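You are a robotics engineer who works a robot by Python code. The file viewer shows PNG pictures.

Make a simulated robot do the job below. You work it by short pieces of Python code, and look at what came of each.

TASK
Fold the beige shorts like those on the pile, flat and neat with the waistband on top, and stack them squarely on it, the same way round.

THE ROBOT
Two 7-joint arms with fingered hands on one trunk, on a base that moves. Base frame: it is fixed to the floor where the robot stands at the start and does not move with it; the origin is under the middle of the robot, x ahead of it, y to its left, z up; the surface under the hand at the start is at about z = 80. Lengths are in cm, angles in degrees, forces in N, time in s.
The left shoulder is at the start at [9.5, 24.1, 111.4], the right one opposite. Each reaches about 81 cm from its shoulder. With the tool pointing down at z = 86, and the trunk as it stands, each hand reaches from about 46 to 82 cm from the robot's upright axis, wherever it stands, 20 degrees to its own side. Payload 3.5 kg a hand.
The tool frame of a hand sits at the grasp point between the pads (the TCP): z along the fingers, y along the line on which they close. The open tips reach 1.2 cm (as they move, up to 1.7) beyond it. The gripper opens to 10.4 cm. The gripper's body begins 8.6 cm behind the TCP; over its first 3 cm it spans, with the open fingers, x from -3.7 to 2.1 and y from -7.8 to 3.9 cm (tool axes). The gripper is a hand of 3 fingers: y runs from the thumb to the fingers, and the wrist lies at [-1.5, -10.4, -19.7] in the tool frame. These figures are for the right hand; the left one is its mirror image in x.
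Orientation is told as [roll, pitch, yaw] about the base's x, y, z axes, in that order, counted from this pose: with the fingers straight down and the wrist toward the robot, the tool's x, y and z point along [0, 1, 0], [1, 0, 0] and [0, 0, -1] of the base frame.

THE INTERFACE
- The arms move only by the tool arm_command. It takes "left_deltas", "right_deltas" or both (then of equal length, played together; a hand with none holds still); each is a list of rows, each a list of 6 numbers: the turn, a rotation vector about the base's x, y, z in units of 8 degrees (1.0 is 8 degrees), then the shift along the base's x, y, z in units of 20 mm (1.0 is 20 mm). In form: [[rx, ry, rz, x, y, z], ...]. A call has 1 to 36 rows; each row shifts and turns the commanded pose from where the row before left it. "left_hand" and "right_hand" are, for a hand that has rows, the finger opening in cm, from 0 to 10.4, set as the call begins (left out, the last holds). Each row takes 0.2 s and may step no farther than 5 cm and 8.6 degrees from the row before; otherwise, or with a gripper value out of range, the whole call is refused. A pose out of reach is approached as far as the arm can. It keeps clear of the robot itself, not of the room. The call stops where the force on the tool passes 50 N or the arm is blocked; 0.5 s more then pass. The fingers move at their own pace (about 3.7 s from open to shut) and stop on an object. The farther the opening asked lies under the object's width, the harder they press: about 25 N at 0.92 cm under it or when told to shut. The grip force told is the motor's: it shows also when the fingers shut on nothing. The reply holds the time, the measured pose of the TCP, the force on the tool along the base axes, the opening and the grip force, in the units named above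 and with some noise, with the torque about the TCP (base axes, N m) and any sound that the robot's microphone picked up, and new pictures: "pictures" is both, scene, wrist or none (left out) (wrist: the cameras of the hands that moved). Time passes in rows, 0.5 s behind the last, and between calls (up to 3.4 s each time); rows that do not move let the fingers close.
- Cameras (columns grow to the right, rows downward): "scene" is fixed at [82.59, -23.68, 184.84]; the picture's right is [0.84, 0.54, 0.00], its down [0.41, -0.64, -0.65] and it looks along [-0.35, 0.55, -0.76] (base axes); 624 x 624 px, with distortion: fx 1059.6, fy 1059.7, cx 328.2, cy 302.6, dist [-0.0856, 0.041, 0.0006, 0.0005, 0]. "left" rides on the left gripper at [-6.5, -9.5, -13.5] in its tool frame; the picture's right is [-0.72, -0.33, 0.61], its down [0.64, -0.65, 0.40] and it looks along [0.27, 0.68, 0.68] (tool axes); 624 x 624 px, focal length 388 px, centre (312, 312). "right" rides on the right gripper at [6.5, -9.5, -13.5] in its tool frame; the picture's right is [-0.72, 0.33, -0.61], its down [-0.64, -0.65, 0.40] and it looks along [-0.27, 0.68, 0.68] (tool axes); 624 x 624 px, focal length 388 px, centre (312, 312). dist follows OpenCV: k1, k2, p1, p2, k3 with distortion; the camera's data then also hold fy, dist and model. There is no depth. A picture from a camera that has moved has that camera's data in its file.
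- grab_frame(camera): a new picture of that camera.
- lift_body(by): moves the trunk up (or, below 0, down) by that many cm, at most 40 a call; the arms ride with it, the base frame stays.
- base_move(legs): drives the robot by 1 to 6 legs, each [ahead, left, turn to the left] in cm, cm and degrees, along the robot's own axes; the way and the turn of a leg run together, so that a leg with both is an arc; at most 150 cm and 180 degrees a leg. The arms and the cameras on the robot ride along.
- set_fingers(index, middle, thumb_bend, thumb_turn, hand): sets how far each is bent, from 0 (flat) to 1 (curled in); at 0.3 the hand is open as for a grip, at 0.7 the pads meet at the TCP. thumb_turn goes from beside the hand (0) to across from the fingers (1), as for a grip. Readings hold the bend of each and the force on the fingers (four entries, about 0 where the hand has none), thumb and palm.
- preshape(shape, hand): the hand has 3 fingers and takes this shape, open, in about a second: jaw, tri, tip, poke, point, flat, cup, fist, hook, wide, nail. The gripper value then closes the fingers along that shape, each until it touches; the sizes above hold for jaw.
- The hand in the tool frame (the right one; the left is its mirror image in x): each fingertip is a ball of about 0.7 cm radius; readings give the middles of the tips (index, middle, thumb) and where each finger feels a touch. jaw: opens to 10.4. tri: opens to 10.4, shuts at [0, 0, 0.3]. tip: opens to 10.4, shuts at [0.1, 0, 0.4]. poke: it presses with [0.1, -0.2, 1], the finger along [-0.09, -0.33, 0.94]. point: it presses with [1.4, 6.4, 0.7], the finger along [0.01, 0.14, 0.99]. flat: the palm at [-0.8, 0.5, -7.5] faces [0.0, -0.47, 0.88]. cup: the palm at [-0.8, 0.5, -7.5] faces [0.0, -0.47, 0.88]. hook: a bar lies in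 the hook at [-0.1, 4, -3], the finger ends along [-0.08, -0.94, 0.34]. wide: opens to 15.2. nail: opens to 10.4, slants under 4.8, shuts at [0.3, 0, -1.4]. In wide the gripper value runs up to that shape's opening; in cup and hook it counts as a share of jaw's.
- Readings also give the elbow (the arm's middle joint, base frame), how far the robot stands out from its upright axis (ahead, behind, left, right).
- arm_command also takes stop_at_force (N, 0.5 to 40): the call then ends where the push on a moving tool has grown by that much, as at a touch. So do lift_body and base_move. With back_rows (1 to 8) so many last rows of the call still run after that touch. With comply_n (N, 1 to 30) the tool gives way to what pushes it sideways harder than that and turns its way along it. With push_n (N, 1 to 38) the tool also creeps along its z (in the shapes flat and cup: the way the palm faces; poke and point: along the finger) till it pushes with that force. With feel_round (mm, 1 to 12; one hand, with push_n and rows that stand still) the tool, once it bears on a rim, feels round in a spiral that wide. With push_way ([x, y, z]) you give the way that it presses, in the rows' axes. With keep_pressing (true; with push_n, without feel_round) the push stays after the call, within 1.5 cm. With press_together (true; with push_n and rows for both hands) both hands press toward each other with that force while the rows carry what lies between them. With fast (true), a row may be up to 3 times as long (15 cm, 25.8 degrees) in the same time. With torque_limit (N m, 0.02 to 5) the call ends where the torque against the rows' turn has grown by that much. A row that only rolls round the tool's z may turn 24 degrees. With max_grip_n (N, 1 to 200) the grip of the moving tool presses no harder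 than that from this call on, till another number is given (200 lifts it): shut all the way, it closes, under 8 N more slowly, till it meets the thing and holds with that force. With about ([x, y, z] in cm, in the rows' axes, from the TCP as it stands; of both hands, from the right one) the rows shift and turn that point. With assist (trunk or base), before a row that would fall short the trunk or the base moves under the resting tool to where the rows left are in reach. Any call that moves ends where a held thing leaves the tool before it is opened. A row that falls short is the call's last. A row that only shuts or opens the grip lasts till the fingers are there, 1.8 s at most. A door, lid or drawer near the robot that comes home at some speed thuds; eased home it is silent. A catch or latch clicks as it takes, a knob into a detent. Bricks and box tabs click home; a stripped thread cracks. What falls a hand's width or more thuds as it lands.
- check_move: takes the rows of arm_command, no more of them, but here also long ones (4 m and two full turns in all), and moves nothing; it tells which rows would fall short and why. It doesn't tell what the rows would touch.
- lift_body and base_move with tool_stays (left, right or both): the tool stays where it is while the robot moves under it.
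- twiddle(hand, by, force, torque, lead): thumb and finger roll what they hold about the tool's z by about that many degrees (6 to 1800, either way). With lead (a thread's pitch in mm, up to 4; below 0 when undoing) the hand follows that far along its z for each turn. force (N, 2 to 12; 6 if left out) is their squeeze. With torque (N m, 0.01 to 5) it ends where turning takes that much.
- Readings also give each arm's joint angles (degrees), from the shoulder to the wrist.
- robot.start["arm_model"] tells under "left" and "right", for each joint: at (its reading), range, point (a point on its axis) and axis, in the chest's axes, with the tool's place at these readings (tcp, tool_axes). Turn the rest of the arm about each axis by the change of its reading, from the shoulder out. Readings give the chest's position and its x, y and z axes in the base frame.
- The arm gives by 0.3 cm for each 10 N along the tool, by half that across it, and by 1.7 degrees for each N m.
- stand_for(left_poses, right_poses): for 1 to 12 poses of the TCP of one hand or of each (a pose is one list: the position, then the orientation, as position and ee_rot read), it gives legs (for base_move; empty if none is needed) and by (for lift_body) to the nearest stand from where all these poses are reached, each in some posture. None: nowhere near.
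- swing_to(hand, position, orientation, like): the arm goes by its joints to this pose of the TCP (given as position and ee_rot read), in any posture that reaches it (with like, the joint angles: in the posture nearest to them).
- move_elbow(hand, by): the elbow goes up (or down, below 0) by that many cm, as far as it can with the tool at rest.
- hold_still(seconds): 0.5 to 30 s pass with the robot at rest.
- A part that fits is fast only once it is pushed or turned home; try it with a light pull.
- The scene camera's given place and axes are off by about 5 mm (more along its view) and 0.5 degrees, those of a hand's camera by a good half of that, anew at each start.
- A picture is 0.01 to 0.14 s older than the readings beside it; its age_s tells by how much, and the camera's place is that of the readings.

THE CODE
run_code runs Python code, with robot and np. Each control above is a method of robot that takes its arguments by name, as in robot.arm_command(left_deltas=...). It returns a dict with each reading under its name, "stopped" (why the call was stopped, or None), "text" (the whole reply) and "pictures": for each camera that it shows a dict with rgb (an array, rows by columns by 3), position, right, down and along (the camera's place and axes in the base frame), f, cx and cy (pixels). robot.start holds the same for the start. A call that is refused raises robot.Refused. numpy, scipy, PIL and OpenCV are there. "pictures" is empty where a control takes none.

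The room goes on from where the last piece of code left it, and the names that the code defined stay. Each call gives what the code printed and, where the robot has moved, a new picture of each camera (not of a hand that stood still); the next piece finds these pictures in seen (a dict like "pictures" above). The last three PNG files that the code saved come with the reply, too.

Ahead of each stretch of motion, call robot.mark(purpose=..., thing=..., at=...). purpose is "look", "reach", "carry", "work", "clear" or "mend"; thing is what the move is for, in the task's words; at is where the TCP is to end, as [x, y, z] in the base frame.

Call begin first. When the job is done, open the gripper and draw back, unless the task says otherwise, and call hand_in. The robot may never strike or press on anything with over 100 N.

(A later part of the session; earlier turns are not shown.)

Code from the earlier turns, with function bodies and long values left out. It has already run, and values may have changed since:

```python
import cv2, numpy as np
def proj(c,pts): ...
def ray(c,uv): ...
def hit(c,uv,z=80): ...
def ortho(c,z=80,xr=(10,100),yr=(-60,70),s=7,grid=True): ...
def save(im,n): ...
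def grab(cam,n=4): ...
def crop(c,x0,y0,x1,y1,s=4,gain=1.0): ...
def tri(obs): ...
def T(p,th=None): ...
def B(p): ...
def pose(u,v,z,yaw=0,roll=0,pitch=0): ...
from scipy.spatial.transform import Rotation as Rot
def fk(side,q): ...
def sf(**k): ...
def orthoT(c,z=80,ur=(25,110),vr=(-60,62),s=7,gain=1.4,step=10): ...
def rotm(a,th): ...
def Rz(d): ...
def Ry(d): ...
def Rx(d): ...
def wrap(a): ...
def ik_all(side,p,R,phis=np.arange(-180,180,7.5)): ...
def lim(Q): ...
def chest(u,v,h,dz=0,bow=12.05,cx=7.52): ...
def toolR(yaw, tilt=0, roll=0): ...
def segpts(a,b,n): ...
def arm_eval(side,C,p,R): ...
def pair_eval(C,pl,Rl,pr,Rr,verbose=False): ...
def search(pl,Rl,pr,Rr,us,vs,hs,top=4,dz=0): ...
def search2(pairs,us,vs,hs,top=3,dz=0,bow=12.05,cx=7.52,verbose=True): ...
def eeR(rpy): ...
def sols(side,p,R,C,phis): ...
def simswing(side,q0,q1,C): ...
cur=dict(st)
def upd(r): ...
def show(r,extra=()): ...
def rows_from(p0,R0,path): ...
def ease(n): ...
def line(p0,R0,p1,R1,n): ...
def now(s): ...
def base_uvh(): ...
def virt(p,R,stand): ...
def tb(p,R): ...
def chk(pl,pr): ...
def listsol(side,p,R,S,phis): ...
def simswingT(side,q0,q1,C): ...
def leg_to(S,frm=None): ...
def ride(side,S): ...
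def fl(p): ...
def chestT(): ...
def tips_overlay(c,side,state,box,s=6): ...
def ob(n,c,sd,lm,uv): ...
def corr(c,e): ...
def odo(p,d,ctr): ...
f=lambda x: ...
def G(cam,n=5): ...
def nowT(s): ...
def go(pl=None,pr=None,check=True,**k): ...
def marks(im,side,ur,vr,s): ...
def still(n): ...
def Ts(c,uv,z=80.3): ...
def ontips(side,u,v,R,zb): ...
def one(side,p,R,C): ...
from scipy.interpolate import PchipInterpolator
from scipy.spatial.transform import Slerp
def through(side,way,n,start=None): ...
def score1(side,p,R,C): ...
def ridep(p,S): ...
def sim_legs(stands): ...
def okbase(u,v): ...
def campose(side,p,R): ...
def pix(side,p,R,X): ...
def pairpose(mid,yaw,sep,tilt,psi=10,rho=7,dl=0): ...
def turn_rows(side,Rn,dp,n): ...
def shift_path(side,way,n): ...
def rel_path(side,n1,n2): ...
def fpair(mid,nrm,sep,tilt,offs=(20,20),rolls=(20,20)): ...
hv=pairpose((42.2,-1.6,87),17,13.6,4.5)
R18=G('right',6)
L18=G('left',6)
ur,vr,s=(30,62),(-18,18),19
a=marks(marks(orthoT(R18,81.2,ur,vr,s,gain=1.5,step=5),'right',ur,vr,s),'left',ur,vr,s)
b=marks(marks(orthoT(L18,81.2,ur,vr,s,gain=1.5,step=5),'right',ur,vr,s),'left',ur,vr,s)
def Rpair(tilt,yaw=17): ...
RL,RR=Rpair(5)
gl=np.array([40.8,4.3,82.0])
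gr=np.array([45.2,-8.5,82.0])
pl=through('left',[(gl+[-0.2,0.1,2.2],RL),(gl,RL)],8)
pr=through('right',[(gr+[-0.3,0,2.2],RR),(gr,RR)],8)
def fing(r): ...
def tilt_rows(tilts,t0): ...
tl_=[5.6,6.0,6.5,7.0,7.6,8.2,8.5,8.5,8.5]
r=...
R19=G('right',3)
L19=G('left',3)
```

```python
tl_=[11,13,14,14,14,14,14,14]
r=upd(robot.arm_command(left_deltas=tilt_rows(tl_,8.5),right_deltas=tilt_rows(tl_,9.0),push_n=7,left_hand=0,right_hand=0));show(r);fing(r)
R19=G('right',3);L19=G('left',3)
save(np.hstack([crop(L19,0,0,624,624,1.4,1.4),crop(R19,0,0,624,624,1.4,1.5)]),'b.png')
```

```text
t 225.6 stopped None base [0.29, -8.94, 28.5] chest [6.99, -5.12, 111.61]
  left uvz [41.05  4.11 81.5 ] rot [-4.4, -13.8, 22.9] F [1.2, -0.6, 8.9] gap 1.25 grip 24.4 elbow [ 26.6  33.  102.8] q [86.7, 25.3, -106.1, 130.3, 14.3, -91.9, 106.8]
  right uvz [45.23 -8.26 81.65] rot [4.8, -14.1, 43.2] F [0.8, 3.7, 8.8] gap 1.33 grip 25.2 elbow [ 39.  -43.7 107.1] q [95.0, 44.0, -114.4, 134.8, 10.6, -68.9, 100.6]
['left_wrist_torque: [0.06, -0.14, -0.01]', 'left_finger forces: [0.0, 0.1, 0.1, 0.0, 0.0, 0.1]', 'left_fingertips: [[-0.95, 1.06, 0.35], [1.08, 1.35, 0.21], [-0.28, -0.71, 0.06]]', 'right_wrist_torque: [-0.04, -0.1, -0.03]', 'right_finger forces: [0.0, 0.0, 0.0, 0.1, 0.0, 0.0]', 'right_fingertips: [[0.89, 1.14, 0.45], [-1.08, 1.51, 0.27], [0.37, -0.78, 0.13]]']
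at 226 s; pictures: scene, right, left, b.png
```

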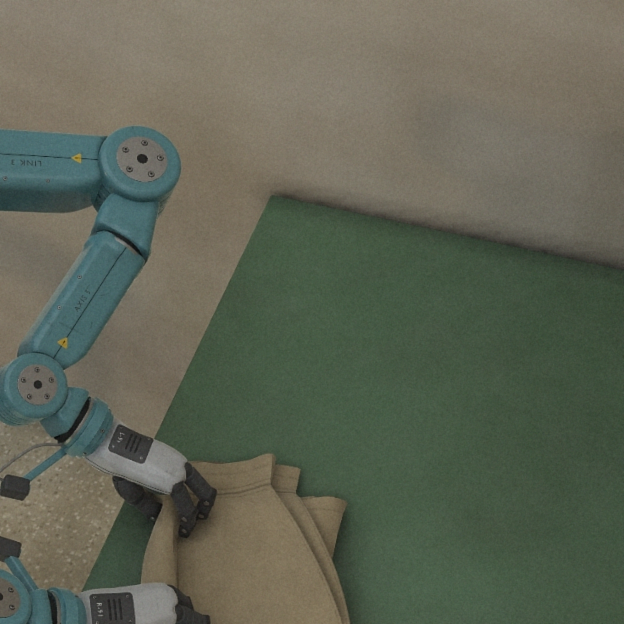

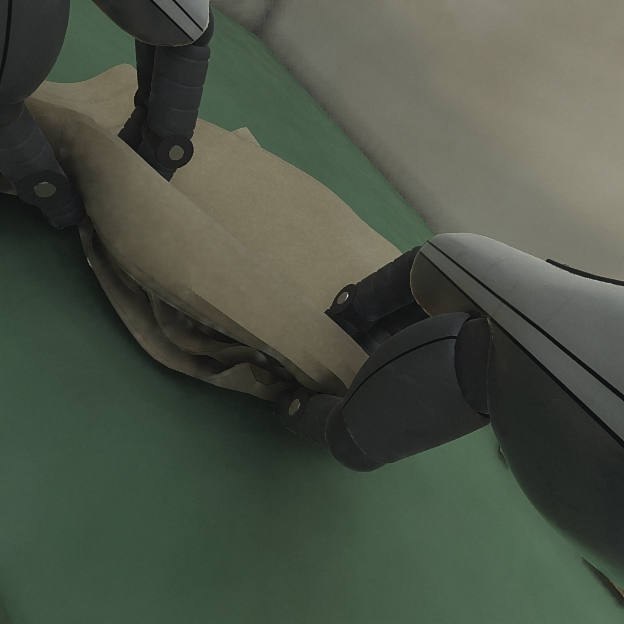

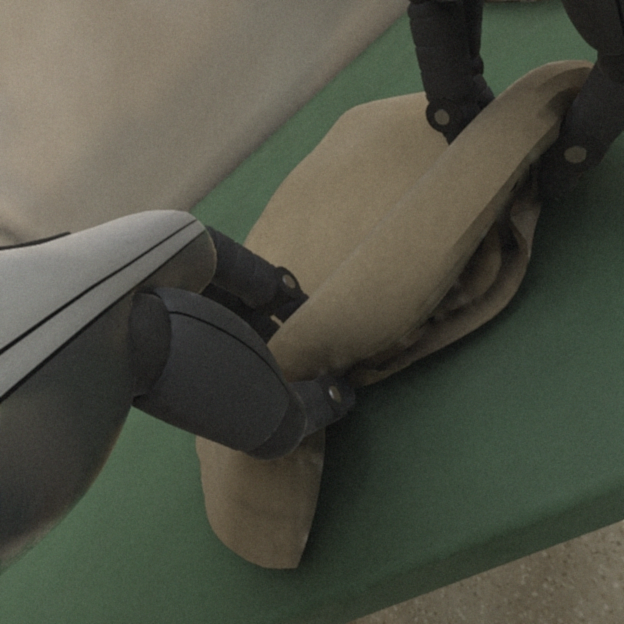

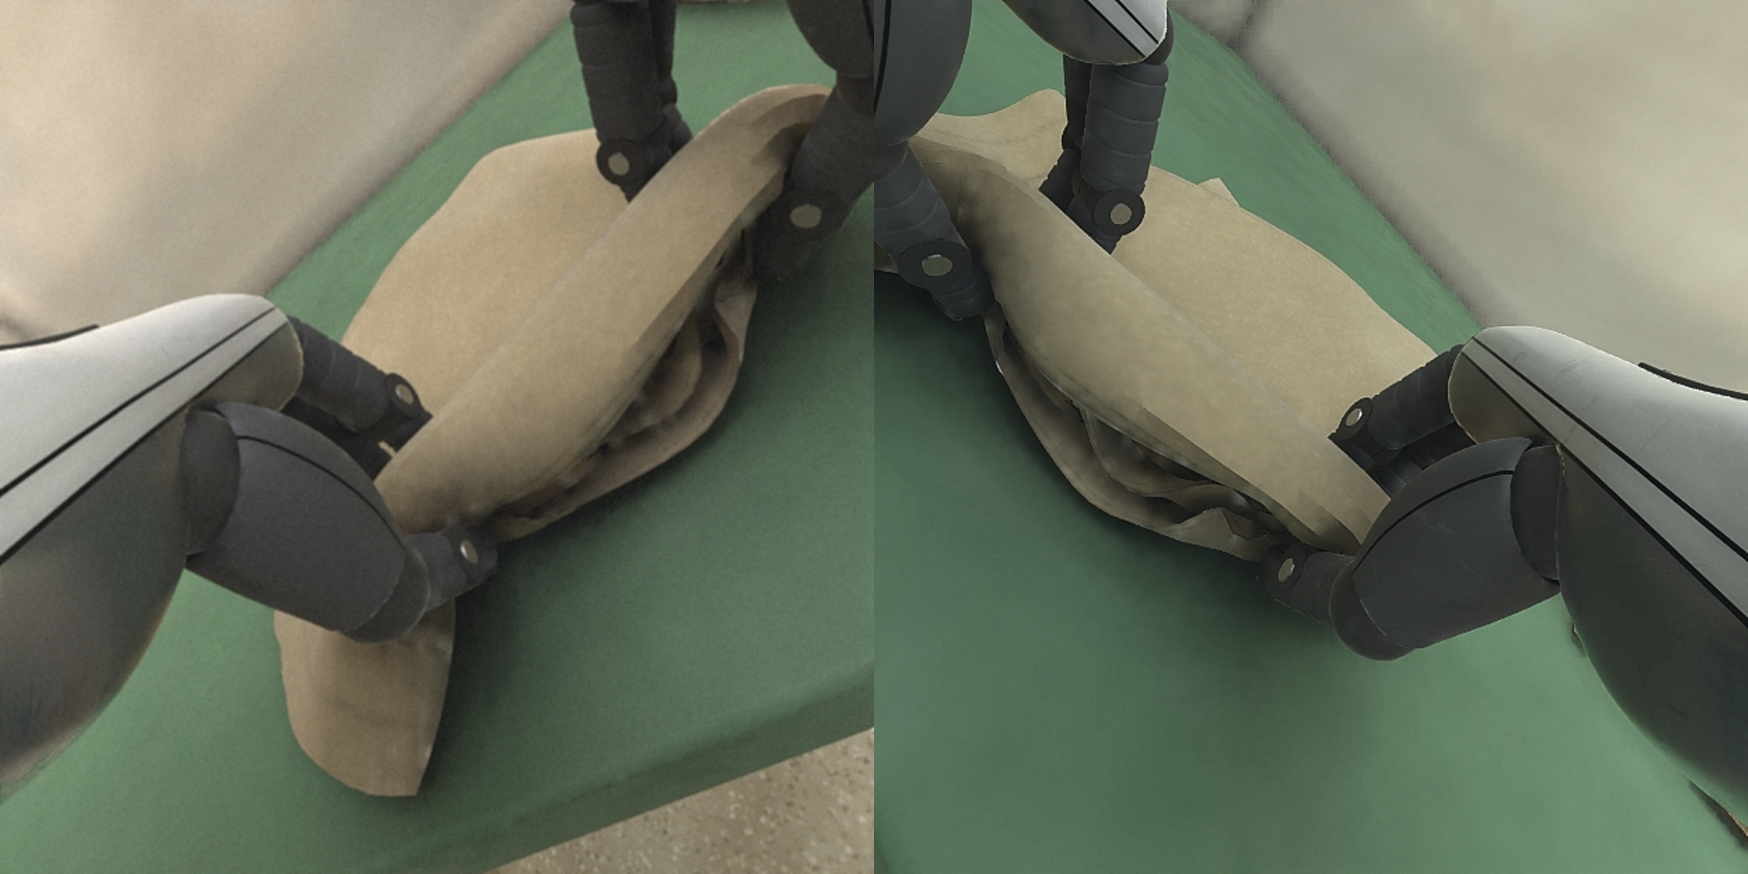

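```python
pL0,RL0=nowT('left');pR0,RR0=nowT('right')
mid0=(pL0+pR0)/2;d0=pL0-pR0;yaw0=np.degrees(np.arctan2(-d0[0],d0[1]));SEP=np.hypot(d0[0],d0[1]);print(mid0,yaw0,SEP)
F0=Rz(yaw0)@Ry(-14);RELL=F0.T@RL0;RELR=F0.T@RR0
def carry(mid,yaw,tilt,dz=0,sep=None):
    sep=sep or SEP
    F=Rz(yaw)@Ry(-tilt);e=Rz(yaw)@np.array([0,sep/2,0])+[0,0,dz/2];mid=np.array(mid,float)
    return (mid+e,F@RELL),(mid-e,F@RELR)
def carry_path(ways,n):
    W_=[carry(*w) for w in ways]
    # one shared timing for both hands
    (pl0,Rl0),(pr0,Rr0)=nowT('left'),nowT('right')
    M=np.array([(pl0+pr0)/2]+[(w[0][0]+w[1][0])/2 for w in W_])
    s=np.r_[0,np.cumsum(np.linalg.norm(np.diff(M,axis=0),axis=1)+0.3)];s/=s[-1];out=[]
    for k,(p0,R0) in enumerate([(pl0,Rl0),(pr0,Rr0)]):
        f=PchipInterpolator(s,np.array([p0]+[w[k][0] for w in W_]));sl=Slerp(s,Rot.from_matrix([R0]+[w[k][1] for w in W_]))
        out.append([tb(f(t),sl(t).as_matrix()) for t in np.clip(ease(n),0,1)])
    return out
pl,pr=carry_path([(mid0+[0,0,5],yaw0,14),(mid0+[1,0.3,16],yaw0,10),(mid0+[4,1,27],yaw0,2)],20)
robot.mark(purpose='carry',thing='folded beige shorts',at=[float(x) for x in pr[-1][0]])
r=go(pl,pr);fing(r)
R20=G('right',5);L20=G('left',5);S20=G('scene',4)
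save(np.hstack([crop(L20,0,0,624,624,1.4,1.5),crop(R20,0,0,624,624,1.4,1.7)]),'b.png')
```

```text
[43.13960193 -2.07287134 81.575     ] 18.69496363496201 13.057756315692215
t 230.2 stopped None base [0.29, -8.94, 28.5] chest [7.05, -5.11, 111.69]
  left uvz [ 44.9    5.03 108.16] rot [-6.9, -1.8, 23.1] F [15.1, -3.1, -6.8] gap 0.49 grip 24.9 elbow [ 27.   33.1 117.8] q [113.4, 25.3, -70.1, 114.2, 71.4, -97.5, 82.0]
  right uvz [ 49.13  -7.28 108.19] rot [6.8, -1.4, 43.1] F [-2.6, 3.8, -0.9] gap 0.65 grip 25.6 elbow [ 37.1 -43.  122.9] q [130.8, 41.7, -91.7, 115.2, 85.9, -72.5, 65.4]
['left_wrist_torque: [-0.04, -0.06, -0.07]', 'left_finger forces: [0.0, 0.1, 0.0, 0.0, 0.0, 0.1]', 'left_fingertips: [[-0.16, 1.03, 0.52], [1.05, 1.02, 0.37], [0.16, -0.82, 0.17]]', 'right_wrist_torque: [0.06, 0.08, 0.04]', 'right_finger forces: [0.1, 0.0, 0.0, 0.0, 0.0, 0.1]', 'right_fingertips: [[0.61, 1.03, 0.54], [-1.13, 1.21, 0.39], [0.16, -0.94, 0.23]]']
at 234 s; pictures: scene, right, left, b.png
```

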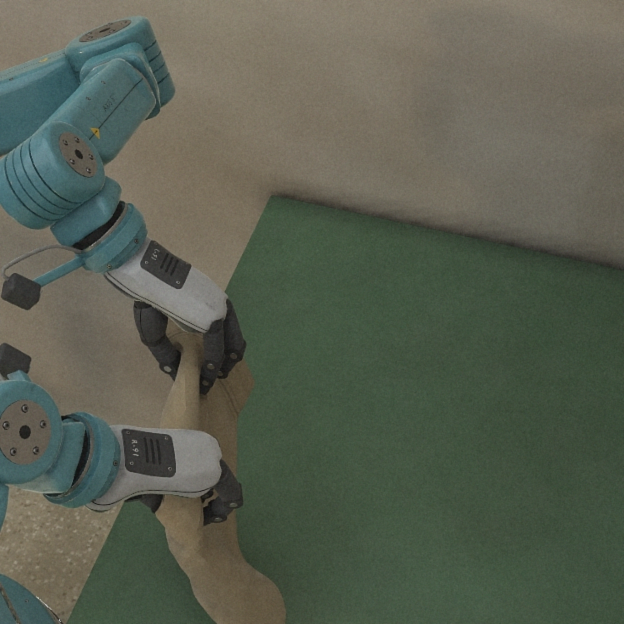

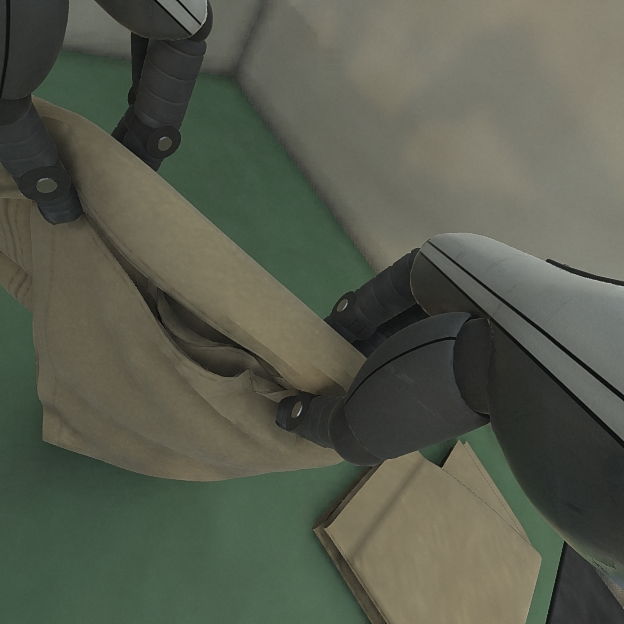

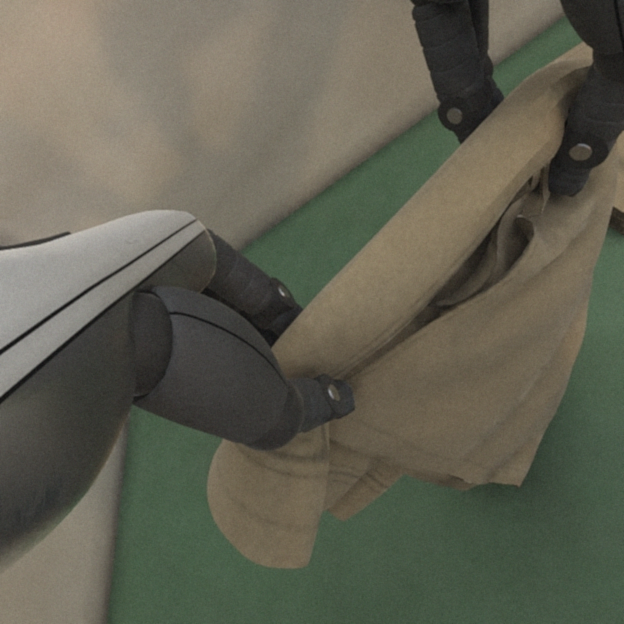

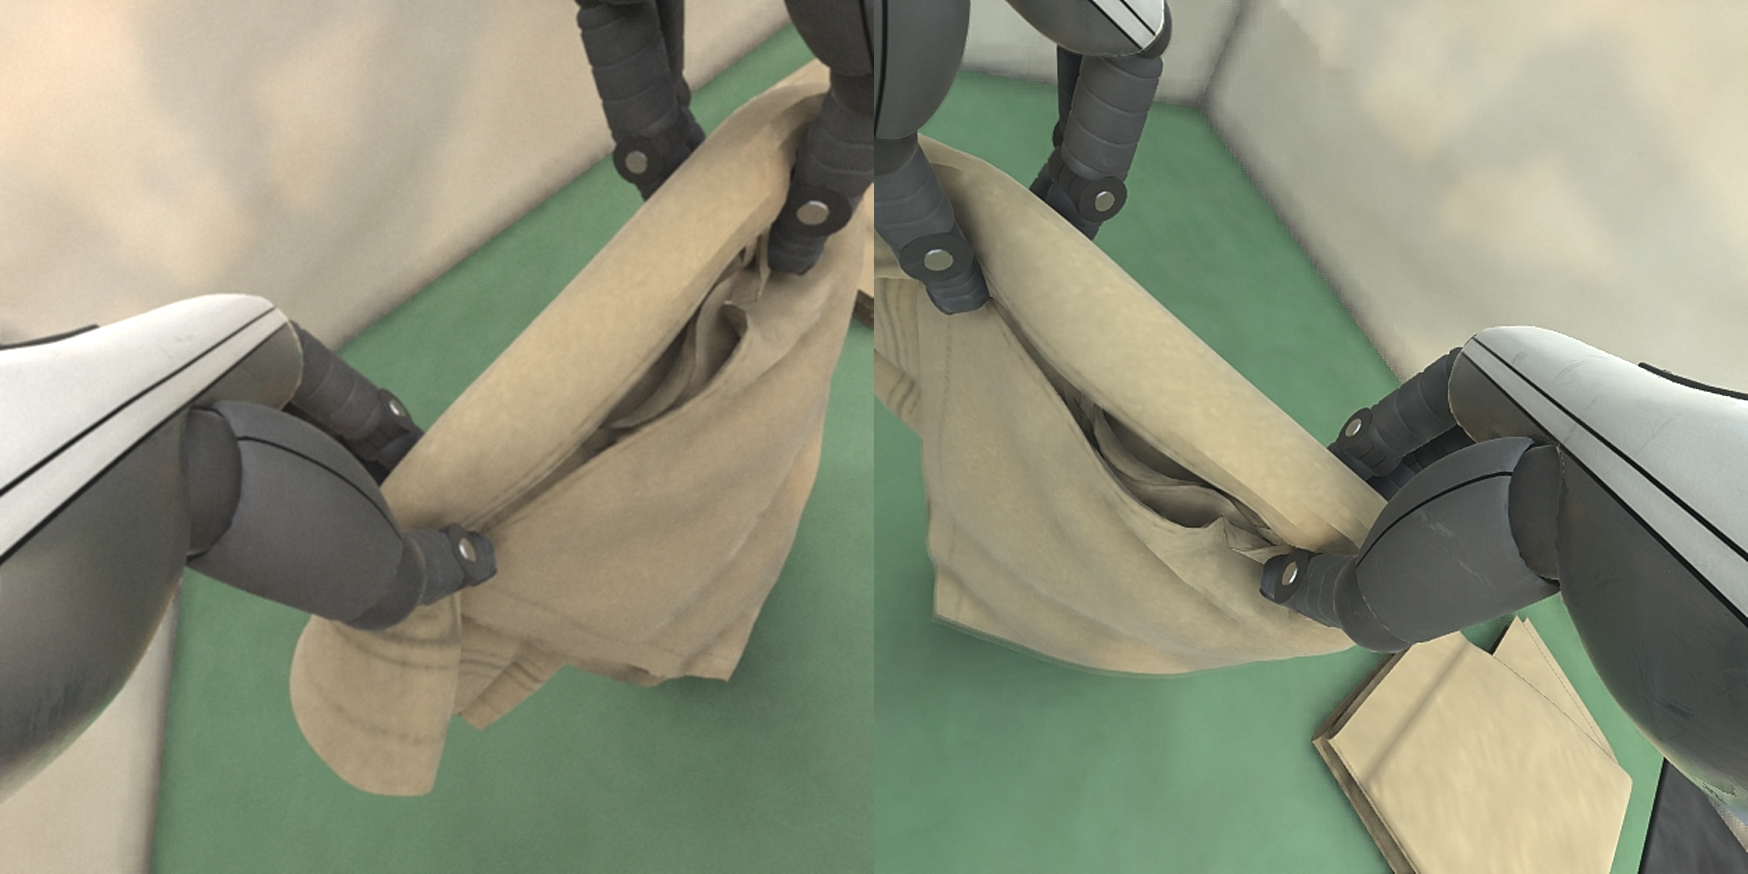

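```python
r=upd(robot.hold_still(seconds=0.5));print(r['left_mean force'] if 'left_mean force' in r else r['left_force'],r['right_force'],r['left_force'])
save(crop(L20,280,330,624,600,4,1.7),'a.png');save(crop(R20,0,180,360,500,3.6,1.9),'b.png');save(crop(S20,100,280,340,624,3.4,1.9),'c.png')
p,e=tri([(L20,(521,485)),(R20,(43,440))]);print(T(p),e)
```

```text
[2.55, -1.5, -1.85] [-1.4, 1.6, -0.5] [2.5, -1.6, -1.7]
[43.4328099   1.31187355 84.36840551] [array([1.1, 1. ]), array([ 1.1, -1. ])]
at 234 s; pictures: scene, a.png, b.png, c.png
```

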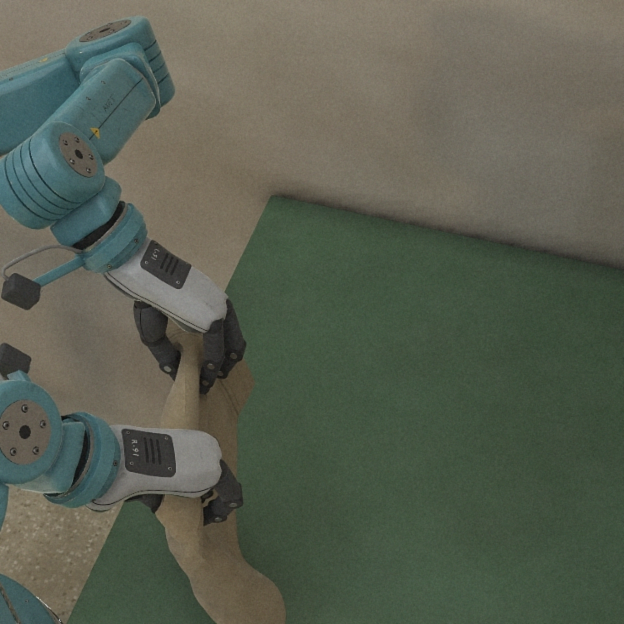

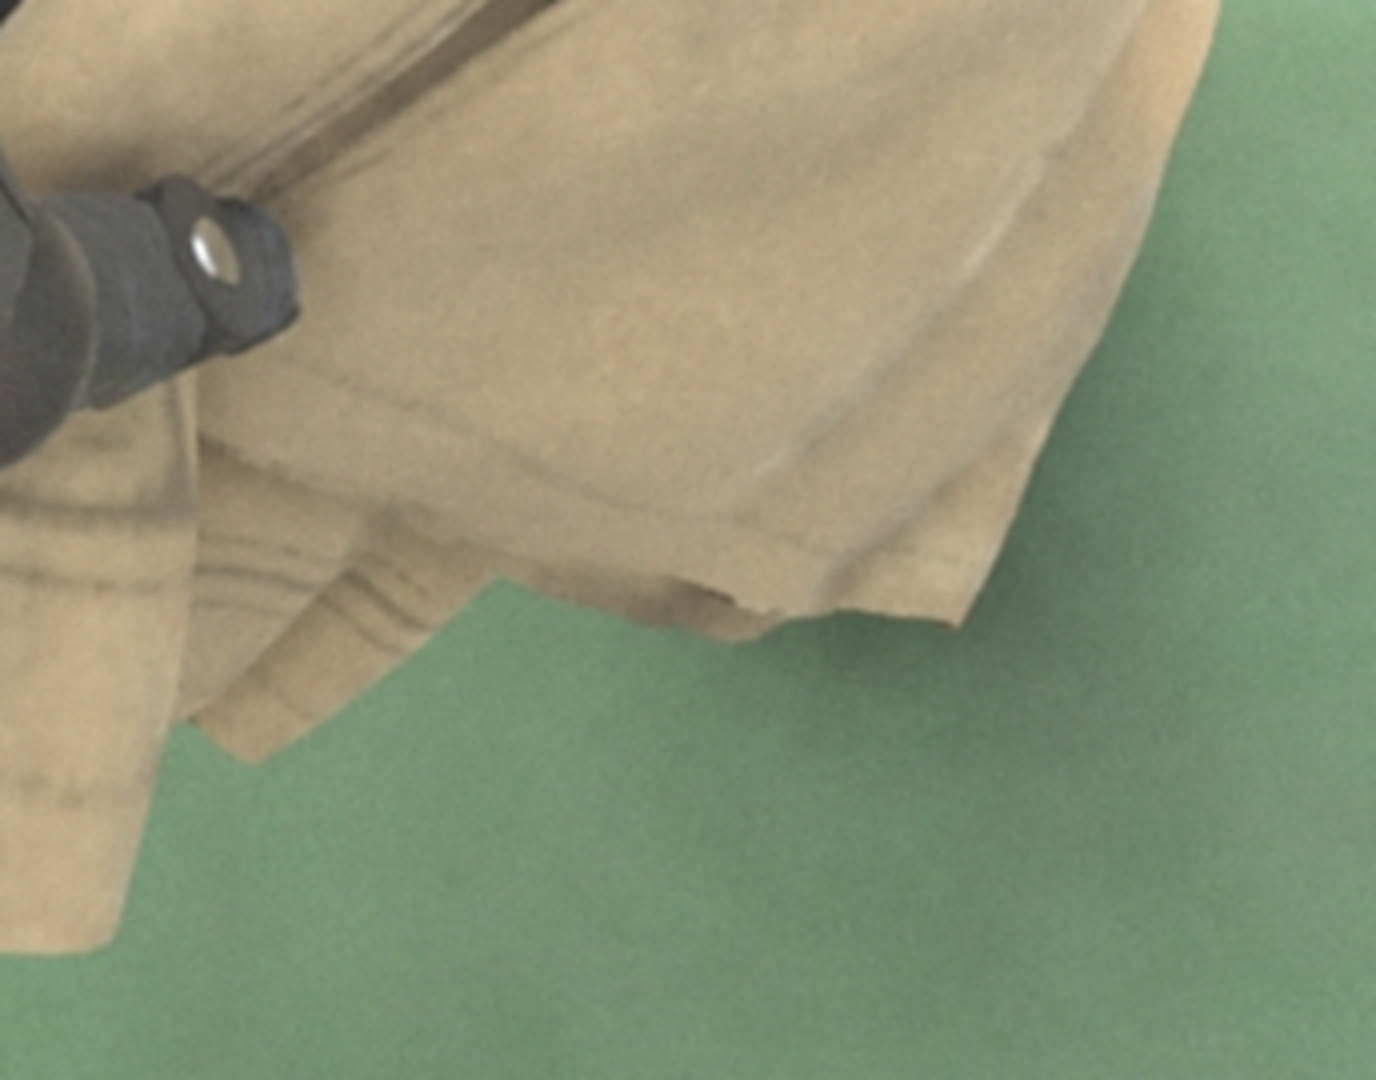

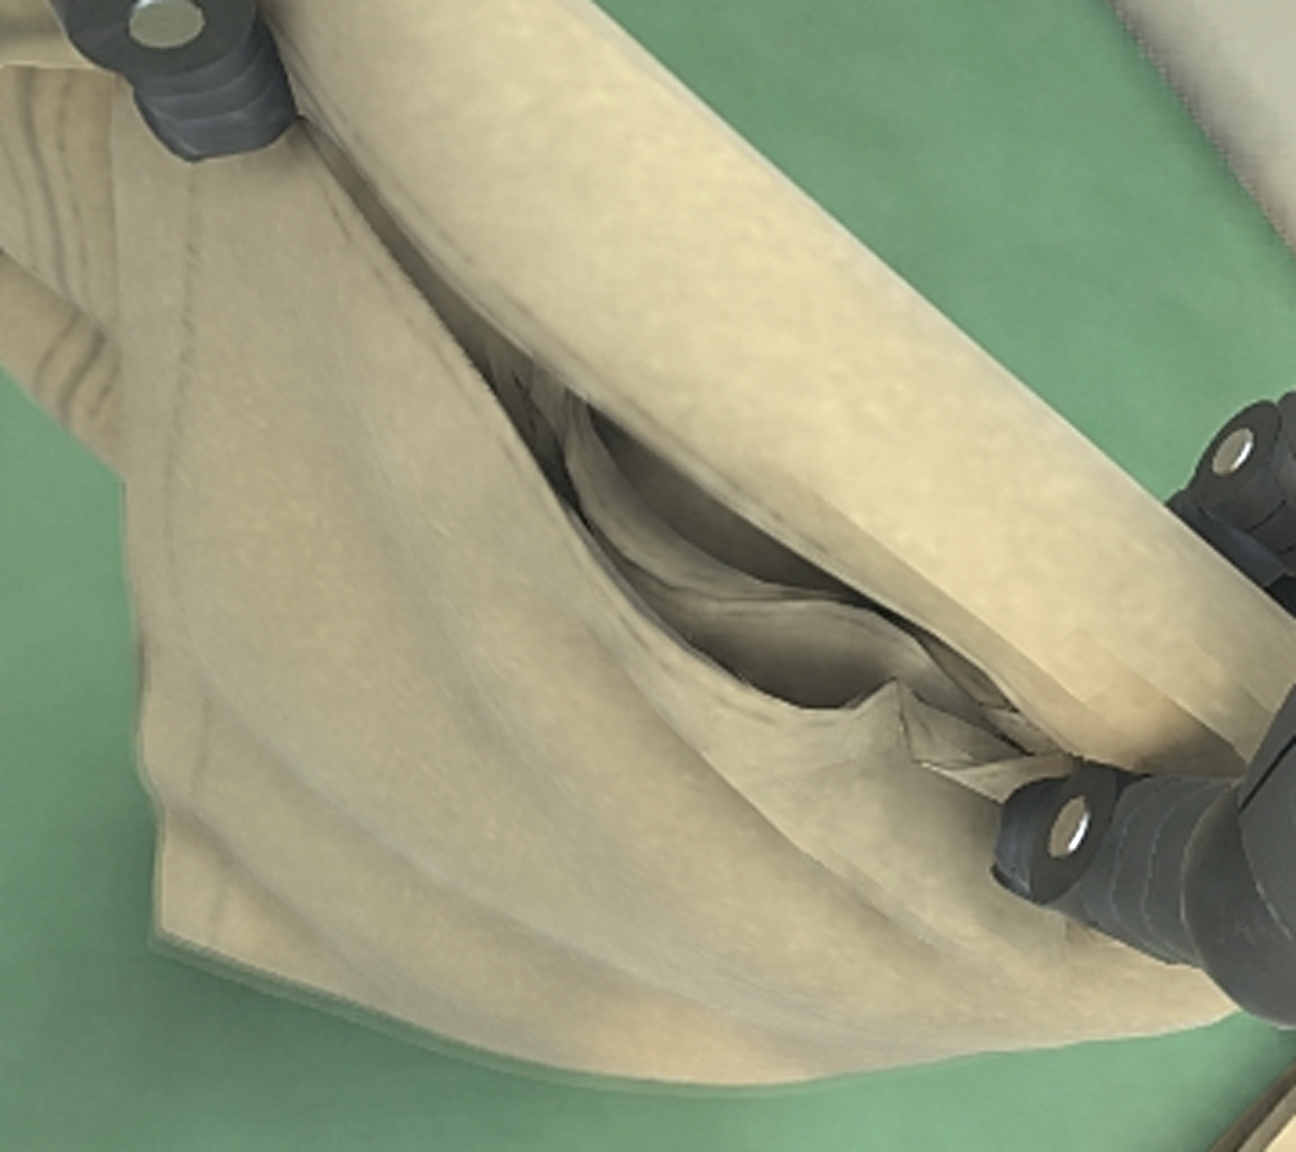

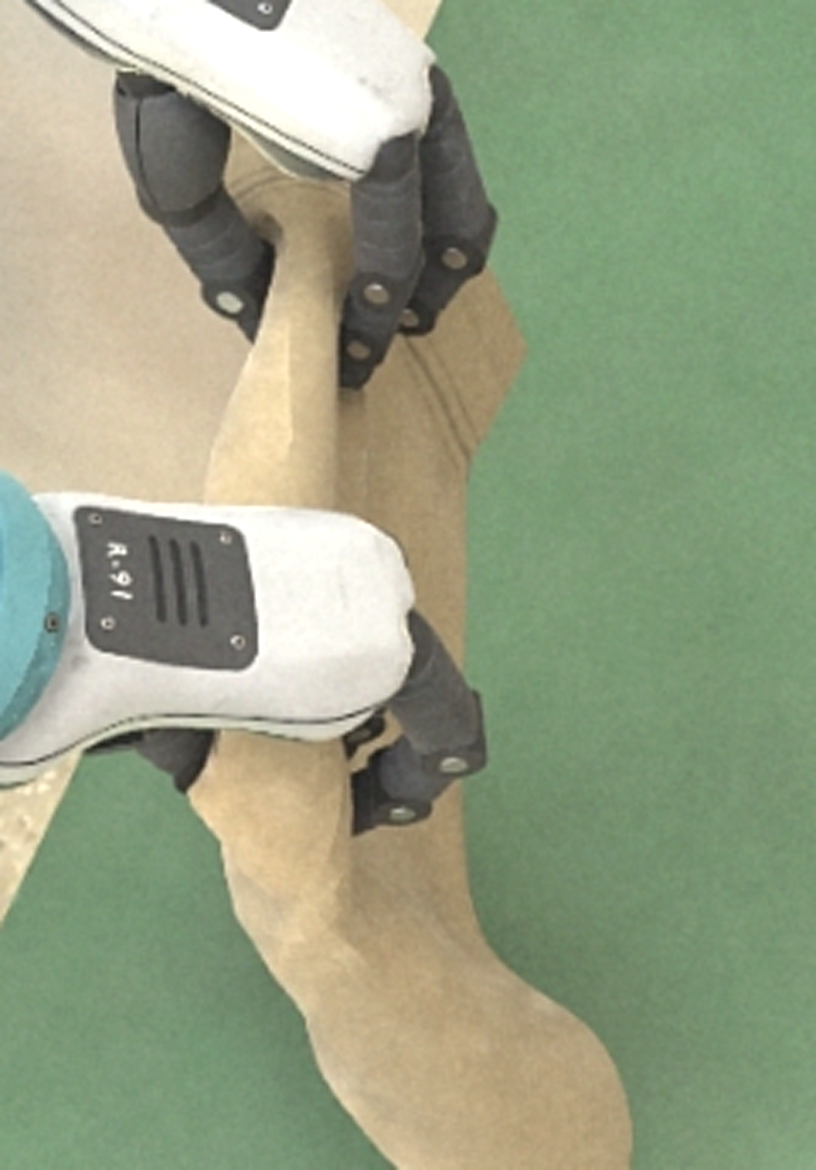

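```python
R20=G('right',6);L20=G('left',6);S20=G('scene',6)
def pf():
    pl_,pr_=nowT('left')[0],nowT('right')[0];m=(pl_+pr_)/2;d=pl_-pr_;y=np.degrees(np.arctan2(-d[0],d[1]));return m,Rz(y)
def topair(p):
    m,F=pf();return (F.T@(T(p)-m)).round(1)
def orthoV(c,x,yr=(-20,20),zr=(-28,8),s=18,gain=1.6):
    m,F=pf();ys=np.arange(yr[1],yr[0],-1/s);zs=np.arange(zr[1],zr[0],-1/s)
    Z,Y=np.meshgrid(zs,ys,indexing='ij');X=np.full_like(Y,x)
    Pw=np.stack([X,Y,Z],-1)@F.T+m
    uv=np.nan_to_num(proj(c,B(Pw)),nan=-10).astype(np.float32)
    im=np.clip(cv2.remap(np.ascontiguousarray(c['rgb']),uv[...,0],uv[...,1],cv2.INTER_CUBIC)*gain,0,255).astype(np.uint8)
    for y in range(yr[0],yr[1]+1,5):
        cv2.putText(im,str(y),(int((yr[1]-y)*s)-8,12),0,0.4,(255,255,0),1)
        for z in range(-25,6,5): cv2.drawMarker(im,(int((yr[1]-y)*s),int((zr[1]-z)*s)),(255,0,0),cv2.MARKER_CROSS,5,1)
    for z in range(-25,6,5): cv2.putText(im,str(z),(2,int((zr[1]-z)*s)+4),0,0.4,(255,255,0),1)
    return im
save(np.vstack([np.hstack([orthoV(L20,x),orthoV(R20,x)]) for x in (-0.5,-2.0)]),'a.png')
save(np.hstack([crop(L20,280,330,624,600,2.5,1.7),crop(R20,0,230,360,500,2.5,1.9)]),'b.png')
save(orthoT(S20,86,(35,65),(-15,25),20,gain=1.8,step=5),'c.png')
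```

```text
at 235 s; pictures: a.png, b.png, c.png
```

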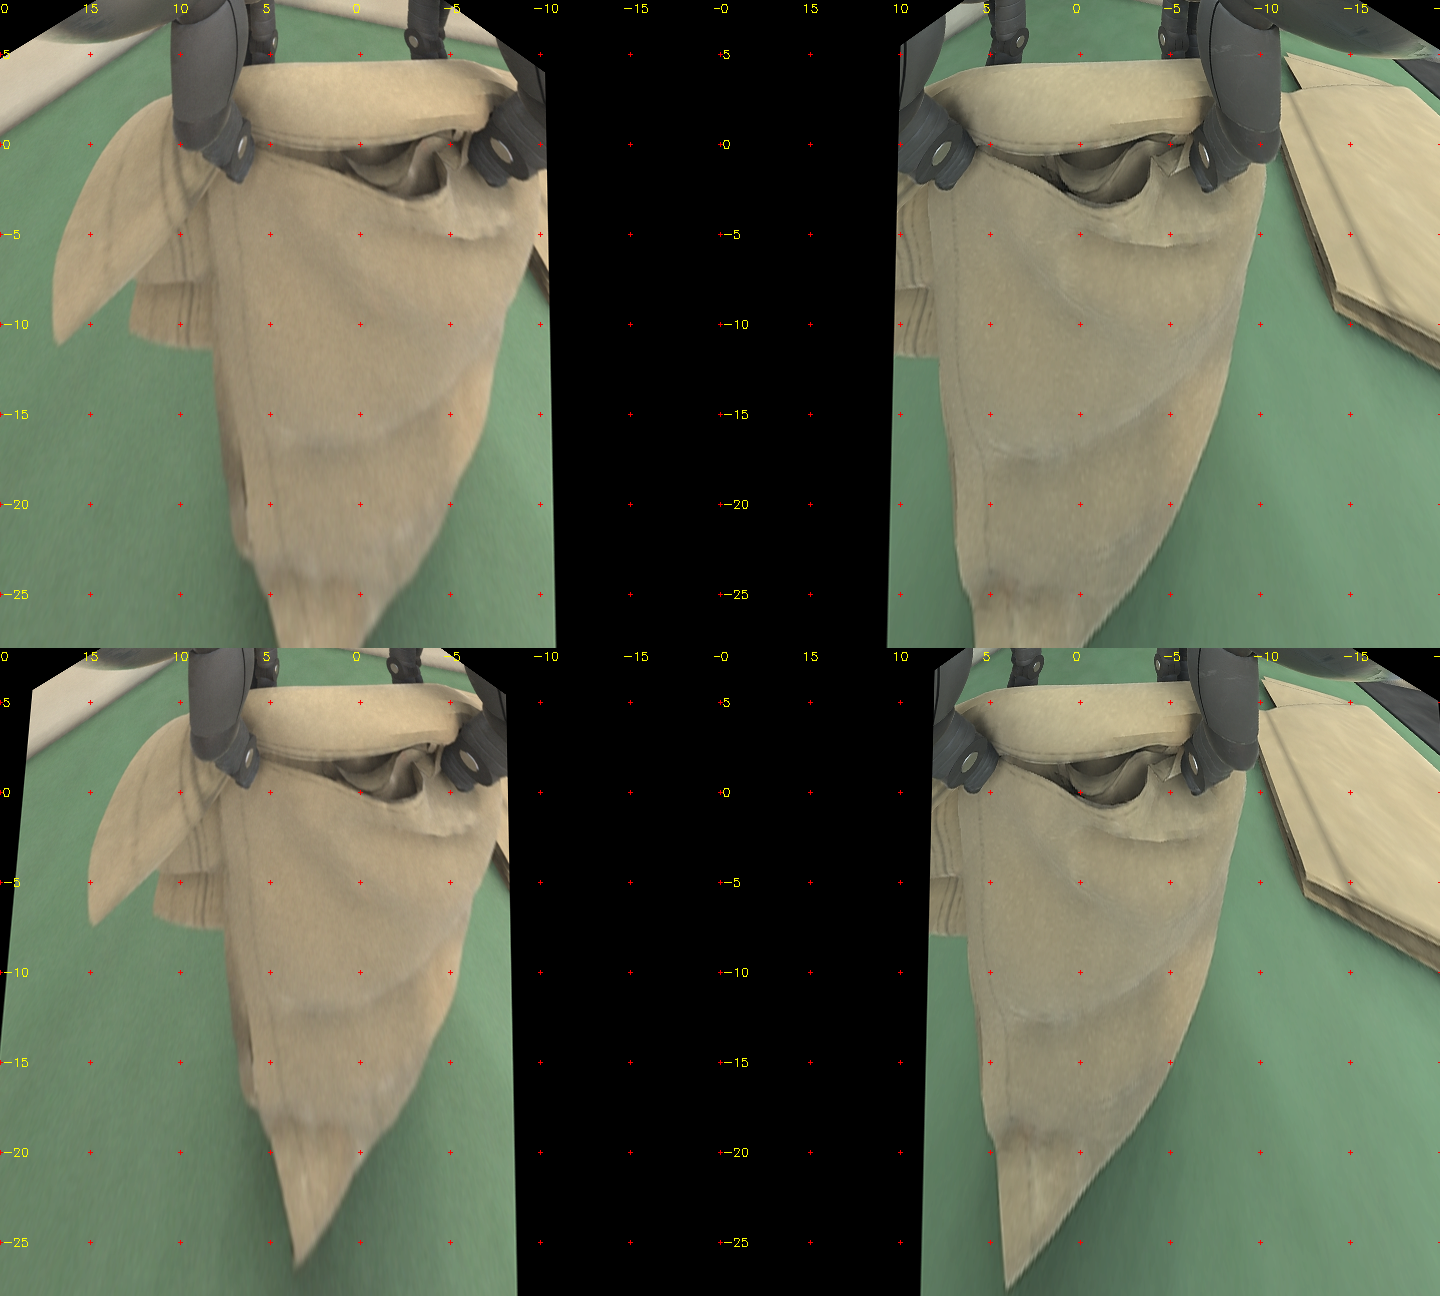

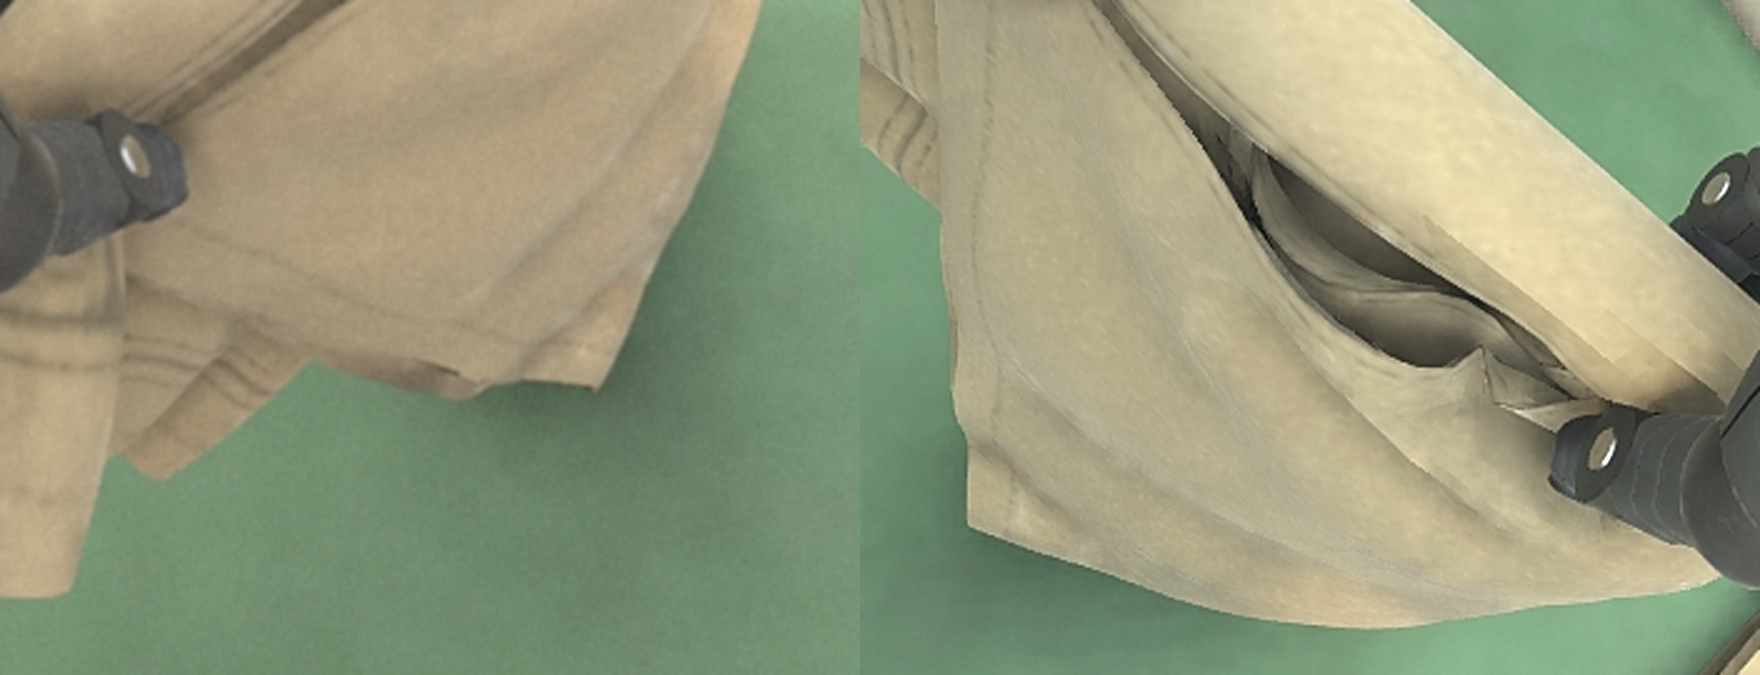

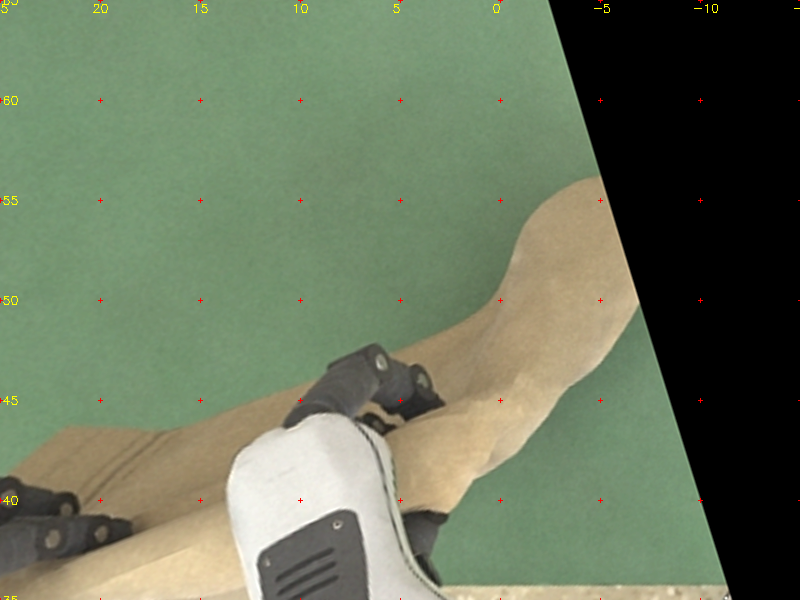

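```python
p,e=tri([(L20,(519.5,485.5)),(R20,(43,440))]);print('H',topair(p),e)
save(crop(S20,170,300,300,450,7,2.0),'a.png')
p,e=tri([(L20,(344,522)),(S20,(255,383))]);print('band outer corner (top leg)',topair(p),e)
for px in [(404,475),(365,512),(328,513),(308,567),(470,490)]:
    o,d=ray(L20,px);m,F=pf();o_=F.T@(T(o)-m);d_=F.T@(Rz(-16.2)@d)
    print(px,[ (o_+d_*(x-o_[0])/d_[0]).round(1).tolist() for x in (-2,0,1.5)])
for px in [(255,383),(238,418),(238,550),(270,578),(286,610),(205,610)]:
    o,d=ray(S20,px);m,F=pf();o_=F.T@(T(o)-m);d_=F.T@(Rz(-16.2)@d)
    print('S',px,[ (o_+d_*(z-o_[2])/d_[2]).round(1).tolist() for z in (-10,-14,-18,-22)])
```

```text
H [ -2.6   3.6 -24.4] [array([1.1, 1.1]), array([ 1.1, -1.1])]
band outer corner (top leg) [  3.7  17.  -17.2] [array([-22.1,  -1.3]), array([-8.6, 14.4])]
(404, 475) [[-2.0, 7.7, -7.8], [0.0, 8.6, -12.8], [1.5, 9.2, -16.6]]
(365, 512) [[-2.0, 10.6, -7.7], [0.0, 12.1, -12.7], [1.5, 13.3, -16.5]]
(328, 513) [[-2.0, 11.2, -4.7], [0.0, 13.0, -9.0], [1.5, 14.2, -12.2]]
(308, 567) [[-2.0, 14.9, -7.6], [0.0, 17.5, -12.6], [1.5, 19.4, -16.4]]
(470, 490) [[-2.0, 6.3, -17.7], [0.0, 6.9, -25.2], [1.5, 7.3, -30.8]]
S (255, 383) [[5.0, 13.6, -10.0], [4.8, 16.5, -14.0], [4.6, 19.5, -18.0], [4.3, 22.4, -22.0]]
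S (238, 418) [[3.4, 9.4, -10.0], [3.1, 12.1, -14.0], [2.8, 14.9, -18.0], [2.5, 17.6, -22.0]]
S (238, 550) [[3.7, -4.9, -10.0], [3.4, -2.8, -14.0], [3.1, -0.7, -18.0], [2.8, 1.4, -22.0]]
S (270, 578) [[6.5, -7.7, -10.0], [6.3, -5.8, -14.0], [6.2, -3.8, -18.0], [6.0, -1.9, -22.0]]
S (286, 610) [[7.9, -10.8, -10.0], [7.8, -9.0, -14.0], [7.7, -7.1, -18.0], [7.6, -5.3, -22.0]]
S (205, 610) [[0.9, -10.6, -10.0], [0.5, -8.7, -14.0], [0.1, -6.9, -18.0], [-0.4, -5.1, -22.0]]
at 235 s; pictures: a.png
```

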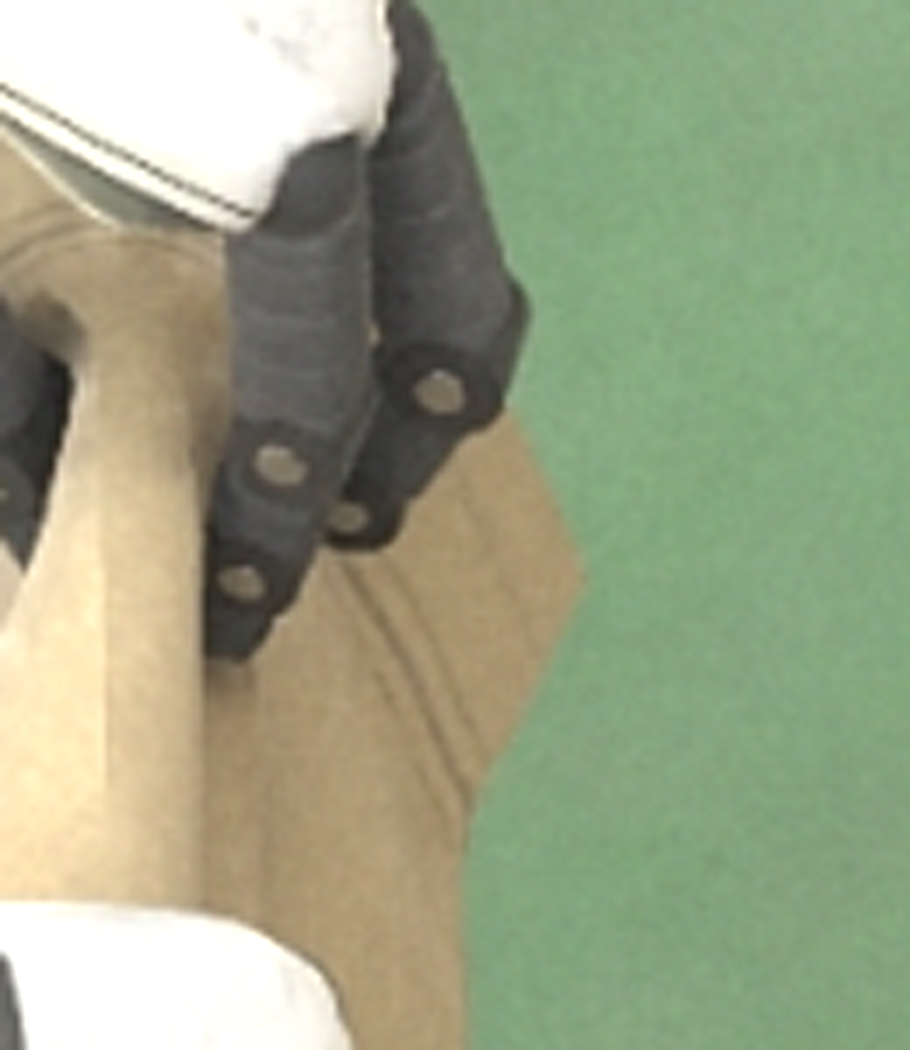

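```python
m,F=pf()
pl,pr=carry_path([(m+[1.5,0.5,4],yaw0,4,1.5)],6)
robot.mark(purpose='carry',thing='folded beige shorts to the pile',at=[float(x) for x in B((66,-43,111.5))])
r=go(pl,pr)
lay=[]
for mid,t,dz in [((91,-35,110),12,1.5),((80,-36.5,98),16,1),((67,-38,85),16,0)]:
    a,b=carry(mid,0,t,dz);lay.append((a[0],a[1],b[0],b[1]))
search2(lay,[12,14,16,18],[-32,-30,-28,-26,-24],[-14,-10,-6,-2],top=20)
for S in [(16,-29,-6),(15,-29,-8),(16,-28,-10)]:
    print(S,[round(pair_eval(chest(*S),*p),1) for p in lay],ride('left',S).round(1),ride('right',S).round(1))
    for p in (lay[0],lay[2]): pair_eval(chest(*S),*p,True)
```

```text
t 236.7 stopped None base [0.29, -8.94, 28.5] chest [7.04, -5.1, 111.69]
  left uvz [ 46.48   5.61 112.81] rot [-6.4, -3.5, 23.2] F [1.3, -2.1, -3.0] gap 0.38 grip 25.4 elbow [ 26.9  32.2 120. ] q [117.7, 23.5, -67.5, 106.7, 73.1, -99.0, 76.2]
  right uvz [ 50.71  -6.84 111.43] rot [6.1, -4.1, 43.0] F [-0.6, 2.9, 0.4] gap 0.49 grip 25.3 elbow [ 37.  -42.3 123.9] q [132.4, 40.0, -89.7, 110.3, 86.6, -73.7, 62.1]
[(0.9, 18.0, -24.0, -2.0), (0.9, 18.0, -24.0, -10.0), (0.9, 18.0, -24.0, -14.0), (0.9, 18.0, -26.0, -2.0), (0.9, 18.0, -26.0, -6.0), (0.9, 18.0, -26.0, -10.0), (0.9, 18.0, -28.0, -2.0), (0.9, 18.0, -28.0, -6.0), (0.9, 18.0, -28.0, -10.0), (0.9, 16.0, -24.0, -6.0), (0.9, 16.0, -26.0, -2.0), (0.9, 16.0, -26.0, -6.0), (0.9, 16.0, -28.0, -2.0), (0.9, 16.0, -28.0, -6.0), (0.9, 16.0, -30.0, -2.0), (0.9, 16.0, -30.0, -6.0), (0.9, 14.0, -32.0, -2.0), (0.9, 18.0, -24.0, -6.0), (0.8, 18.0, -26.0, -14.0), (0.6, 16.0, -24.0, -10.0)]
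   L [110.  -5. -58.  39.  48. -71.  32.] phi 67.5 body 5.3 wall 17.8 tab 26.7 d 56.6
   R [109.  25. -71.  61.  68. -66.  28.] phi 75.0 body 11.2 wall 18.2 tab 26.5 d 52.8
   arms 1.0
   L [101.  13. -82.  93.  41. -75.  73.] phi 90.0 body 9.6 wall 29.9 tab 25.0 d 44.2
   R [ 95.  49. -78. 109.  49. -61.  57.] phi 82.5 body 15.0 wall 30.3 tab 24.9 d 38.6
   arms 1.0
   L [ 85.  12. -95. 114.  19. -88.  95.] phi 90.0 body 9.4 wall 37.8 tab 15.5 d 36.5
   R [ 20.  27. -13. 135.  19. -79.  23.] phi 30.0 body 9.7 wall 43.3 tab 5.4 d 27.6
   arms 0.9
(16, -29, -6) [np.float64(1.0), np.float64(1.0), np.float64(0.9)] [ 66.7 -30.7 112.8] [ 66.8 -43.9 111.4]
   L [114.  12. -76.  51.  65. -67.  36.] phi 82.5 body 8.6 wall 17.8 tab 27.1 d 54.9
   R [ 99. -12.  -5.  37.   9. -75.   3.] phi 7.5 body 5.1 wall 18.2 tab 25.7 d 56.8
   arms 1.0
   L [ 78.  27. -87. 122.  15. -88.  88.] phi 82.5 body 11.9 wall 40.3 tab 14.1 d 33.0
   R [ 35.  25. -34. 126.  13. -79.  34.] phi 37.5 body 9.8 wall 43.3 tab 9.6 d 31.3
   arms 0.9
(15, -29, -8) [-99, np.float64(1.0), np.float64(0.9)] [ 65.6 -32.5 112.8] [ 65.3 -45.6 111.4]
   L [ 78.  30. -87. 123.  15. -87.  88.] phi 82.5 body 12.4 wall 40.6 tab 14.3 d 32.9
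   R [ 68.  41. -73. 122.  20. -68.  67.] phi 75.0 body 13.8 wall 43.3 tab 14.9 d 33.1
   arms 0.9
(16, -28, -10) [-99, np.float64(1.0), np.float64(0.9)] [ 66.5 -33.3 112.8] [ 65.7 -46.4 111.4]
   L [ 78.  30. -87. 125.  14. -90.  90.] phi 82.5 body 11.8 wall 38.6 tab 14.1 d 31.9
   R [ 68.  41. -73. 123.  21. -67.  65.] phi 75.0 body 13.8 wall 43.3 tab 14.9 d 32.9
   arms 0.9
at 237 s; pictures: scene, right, left
```

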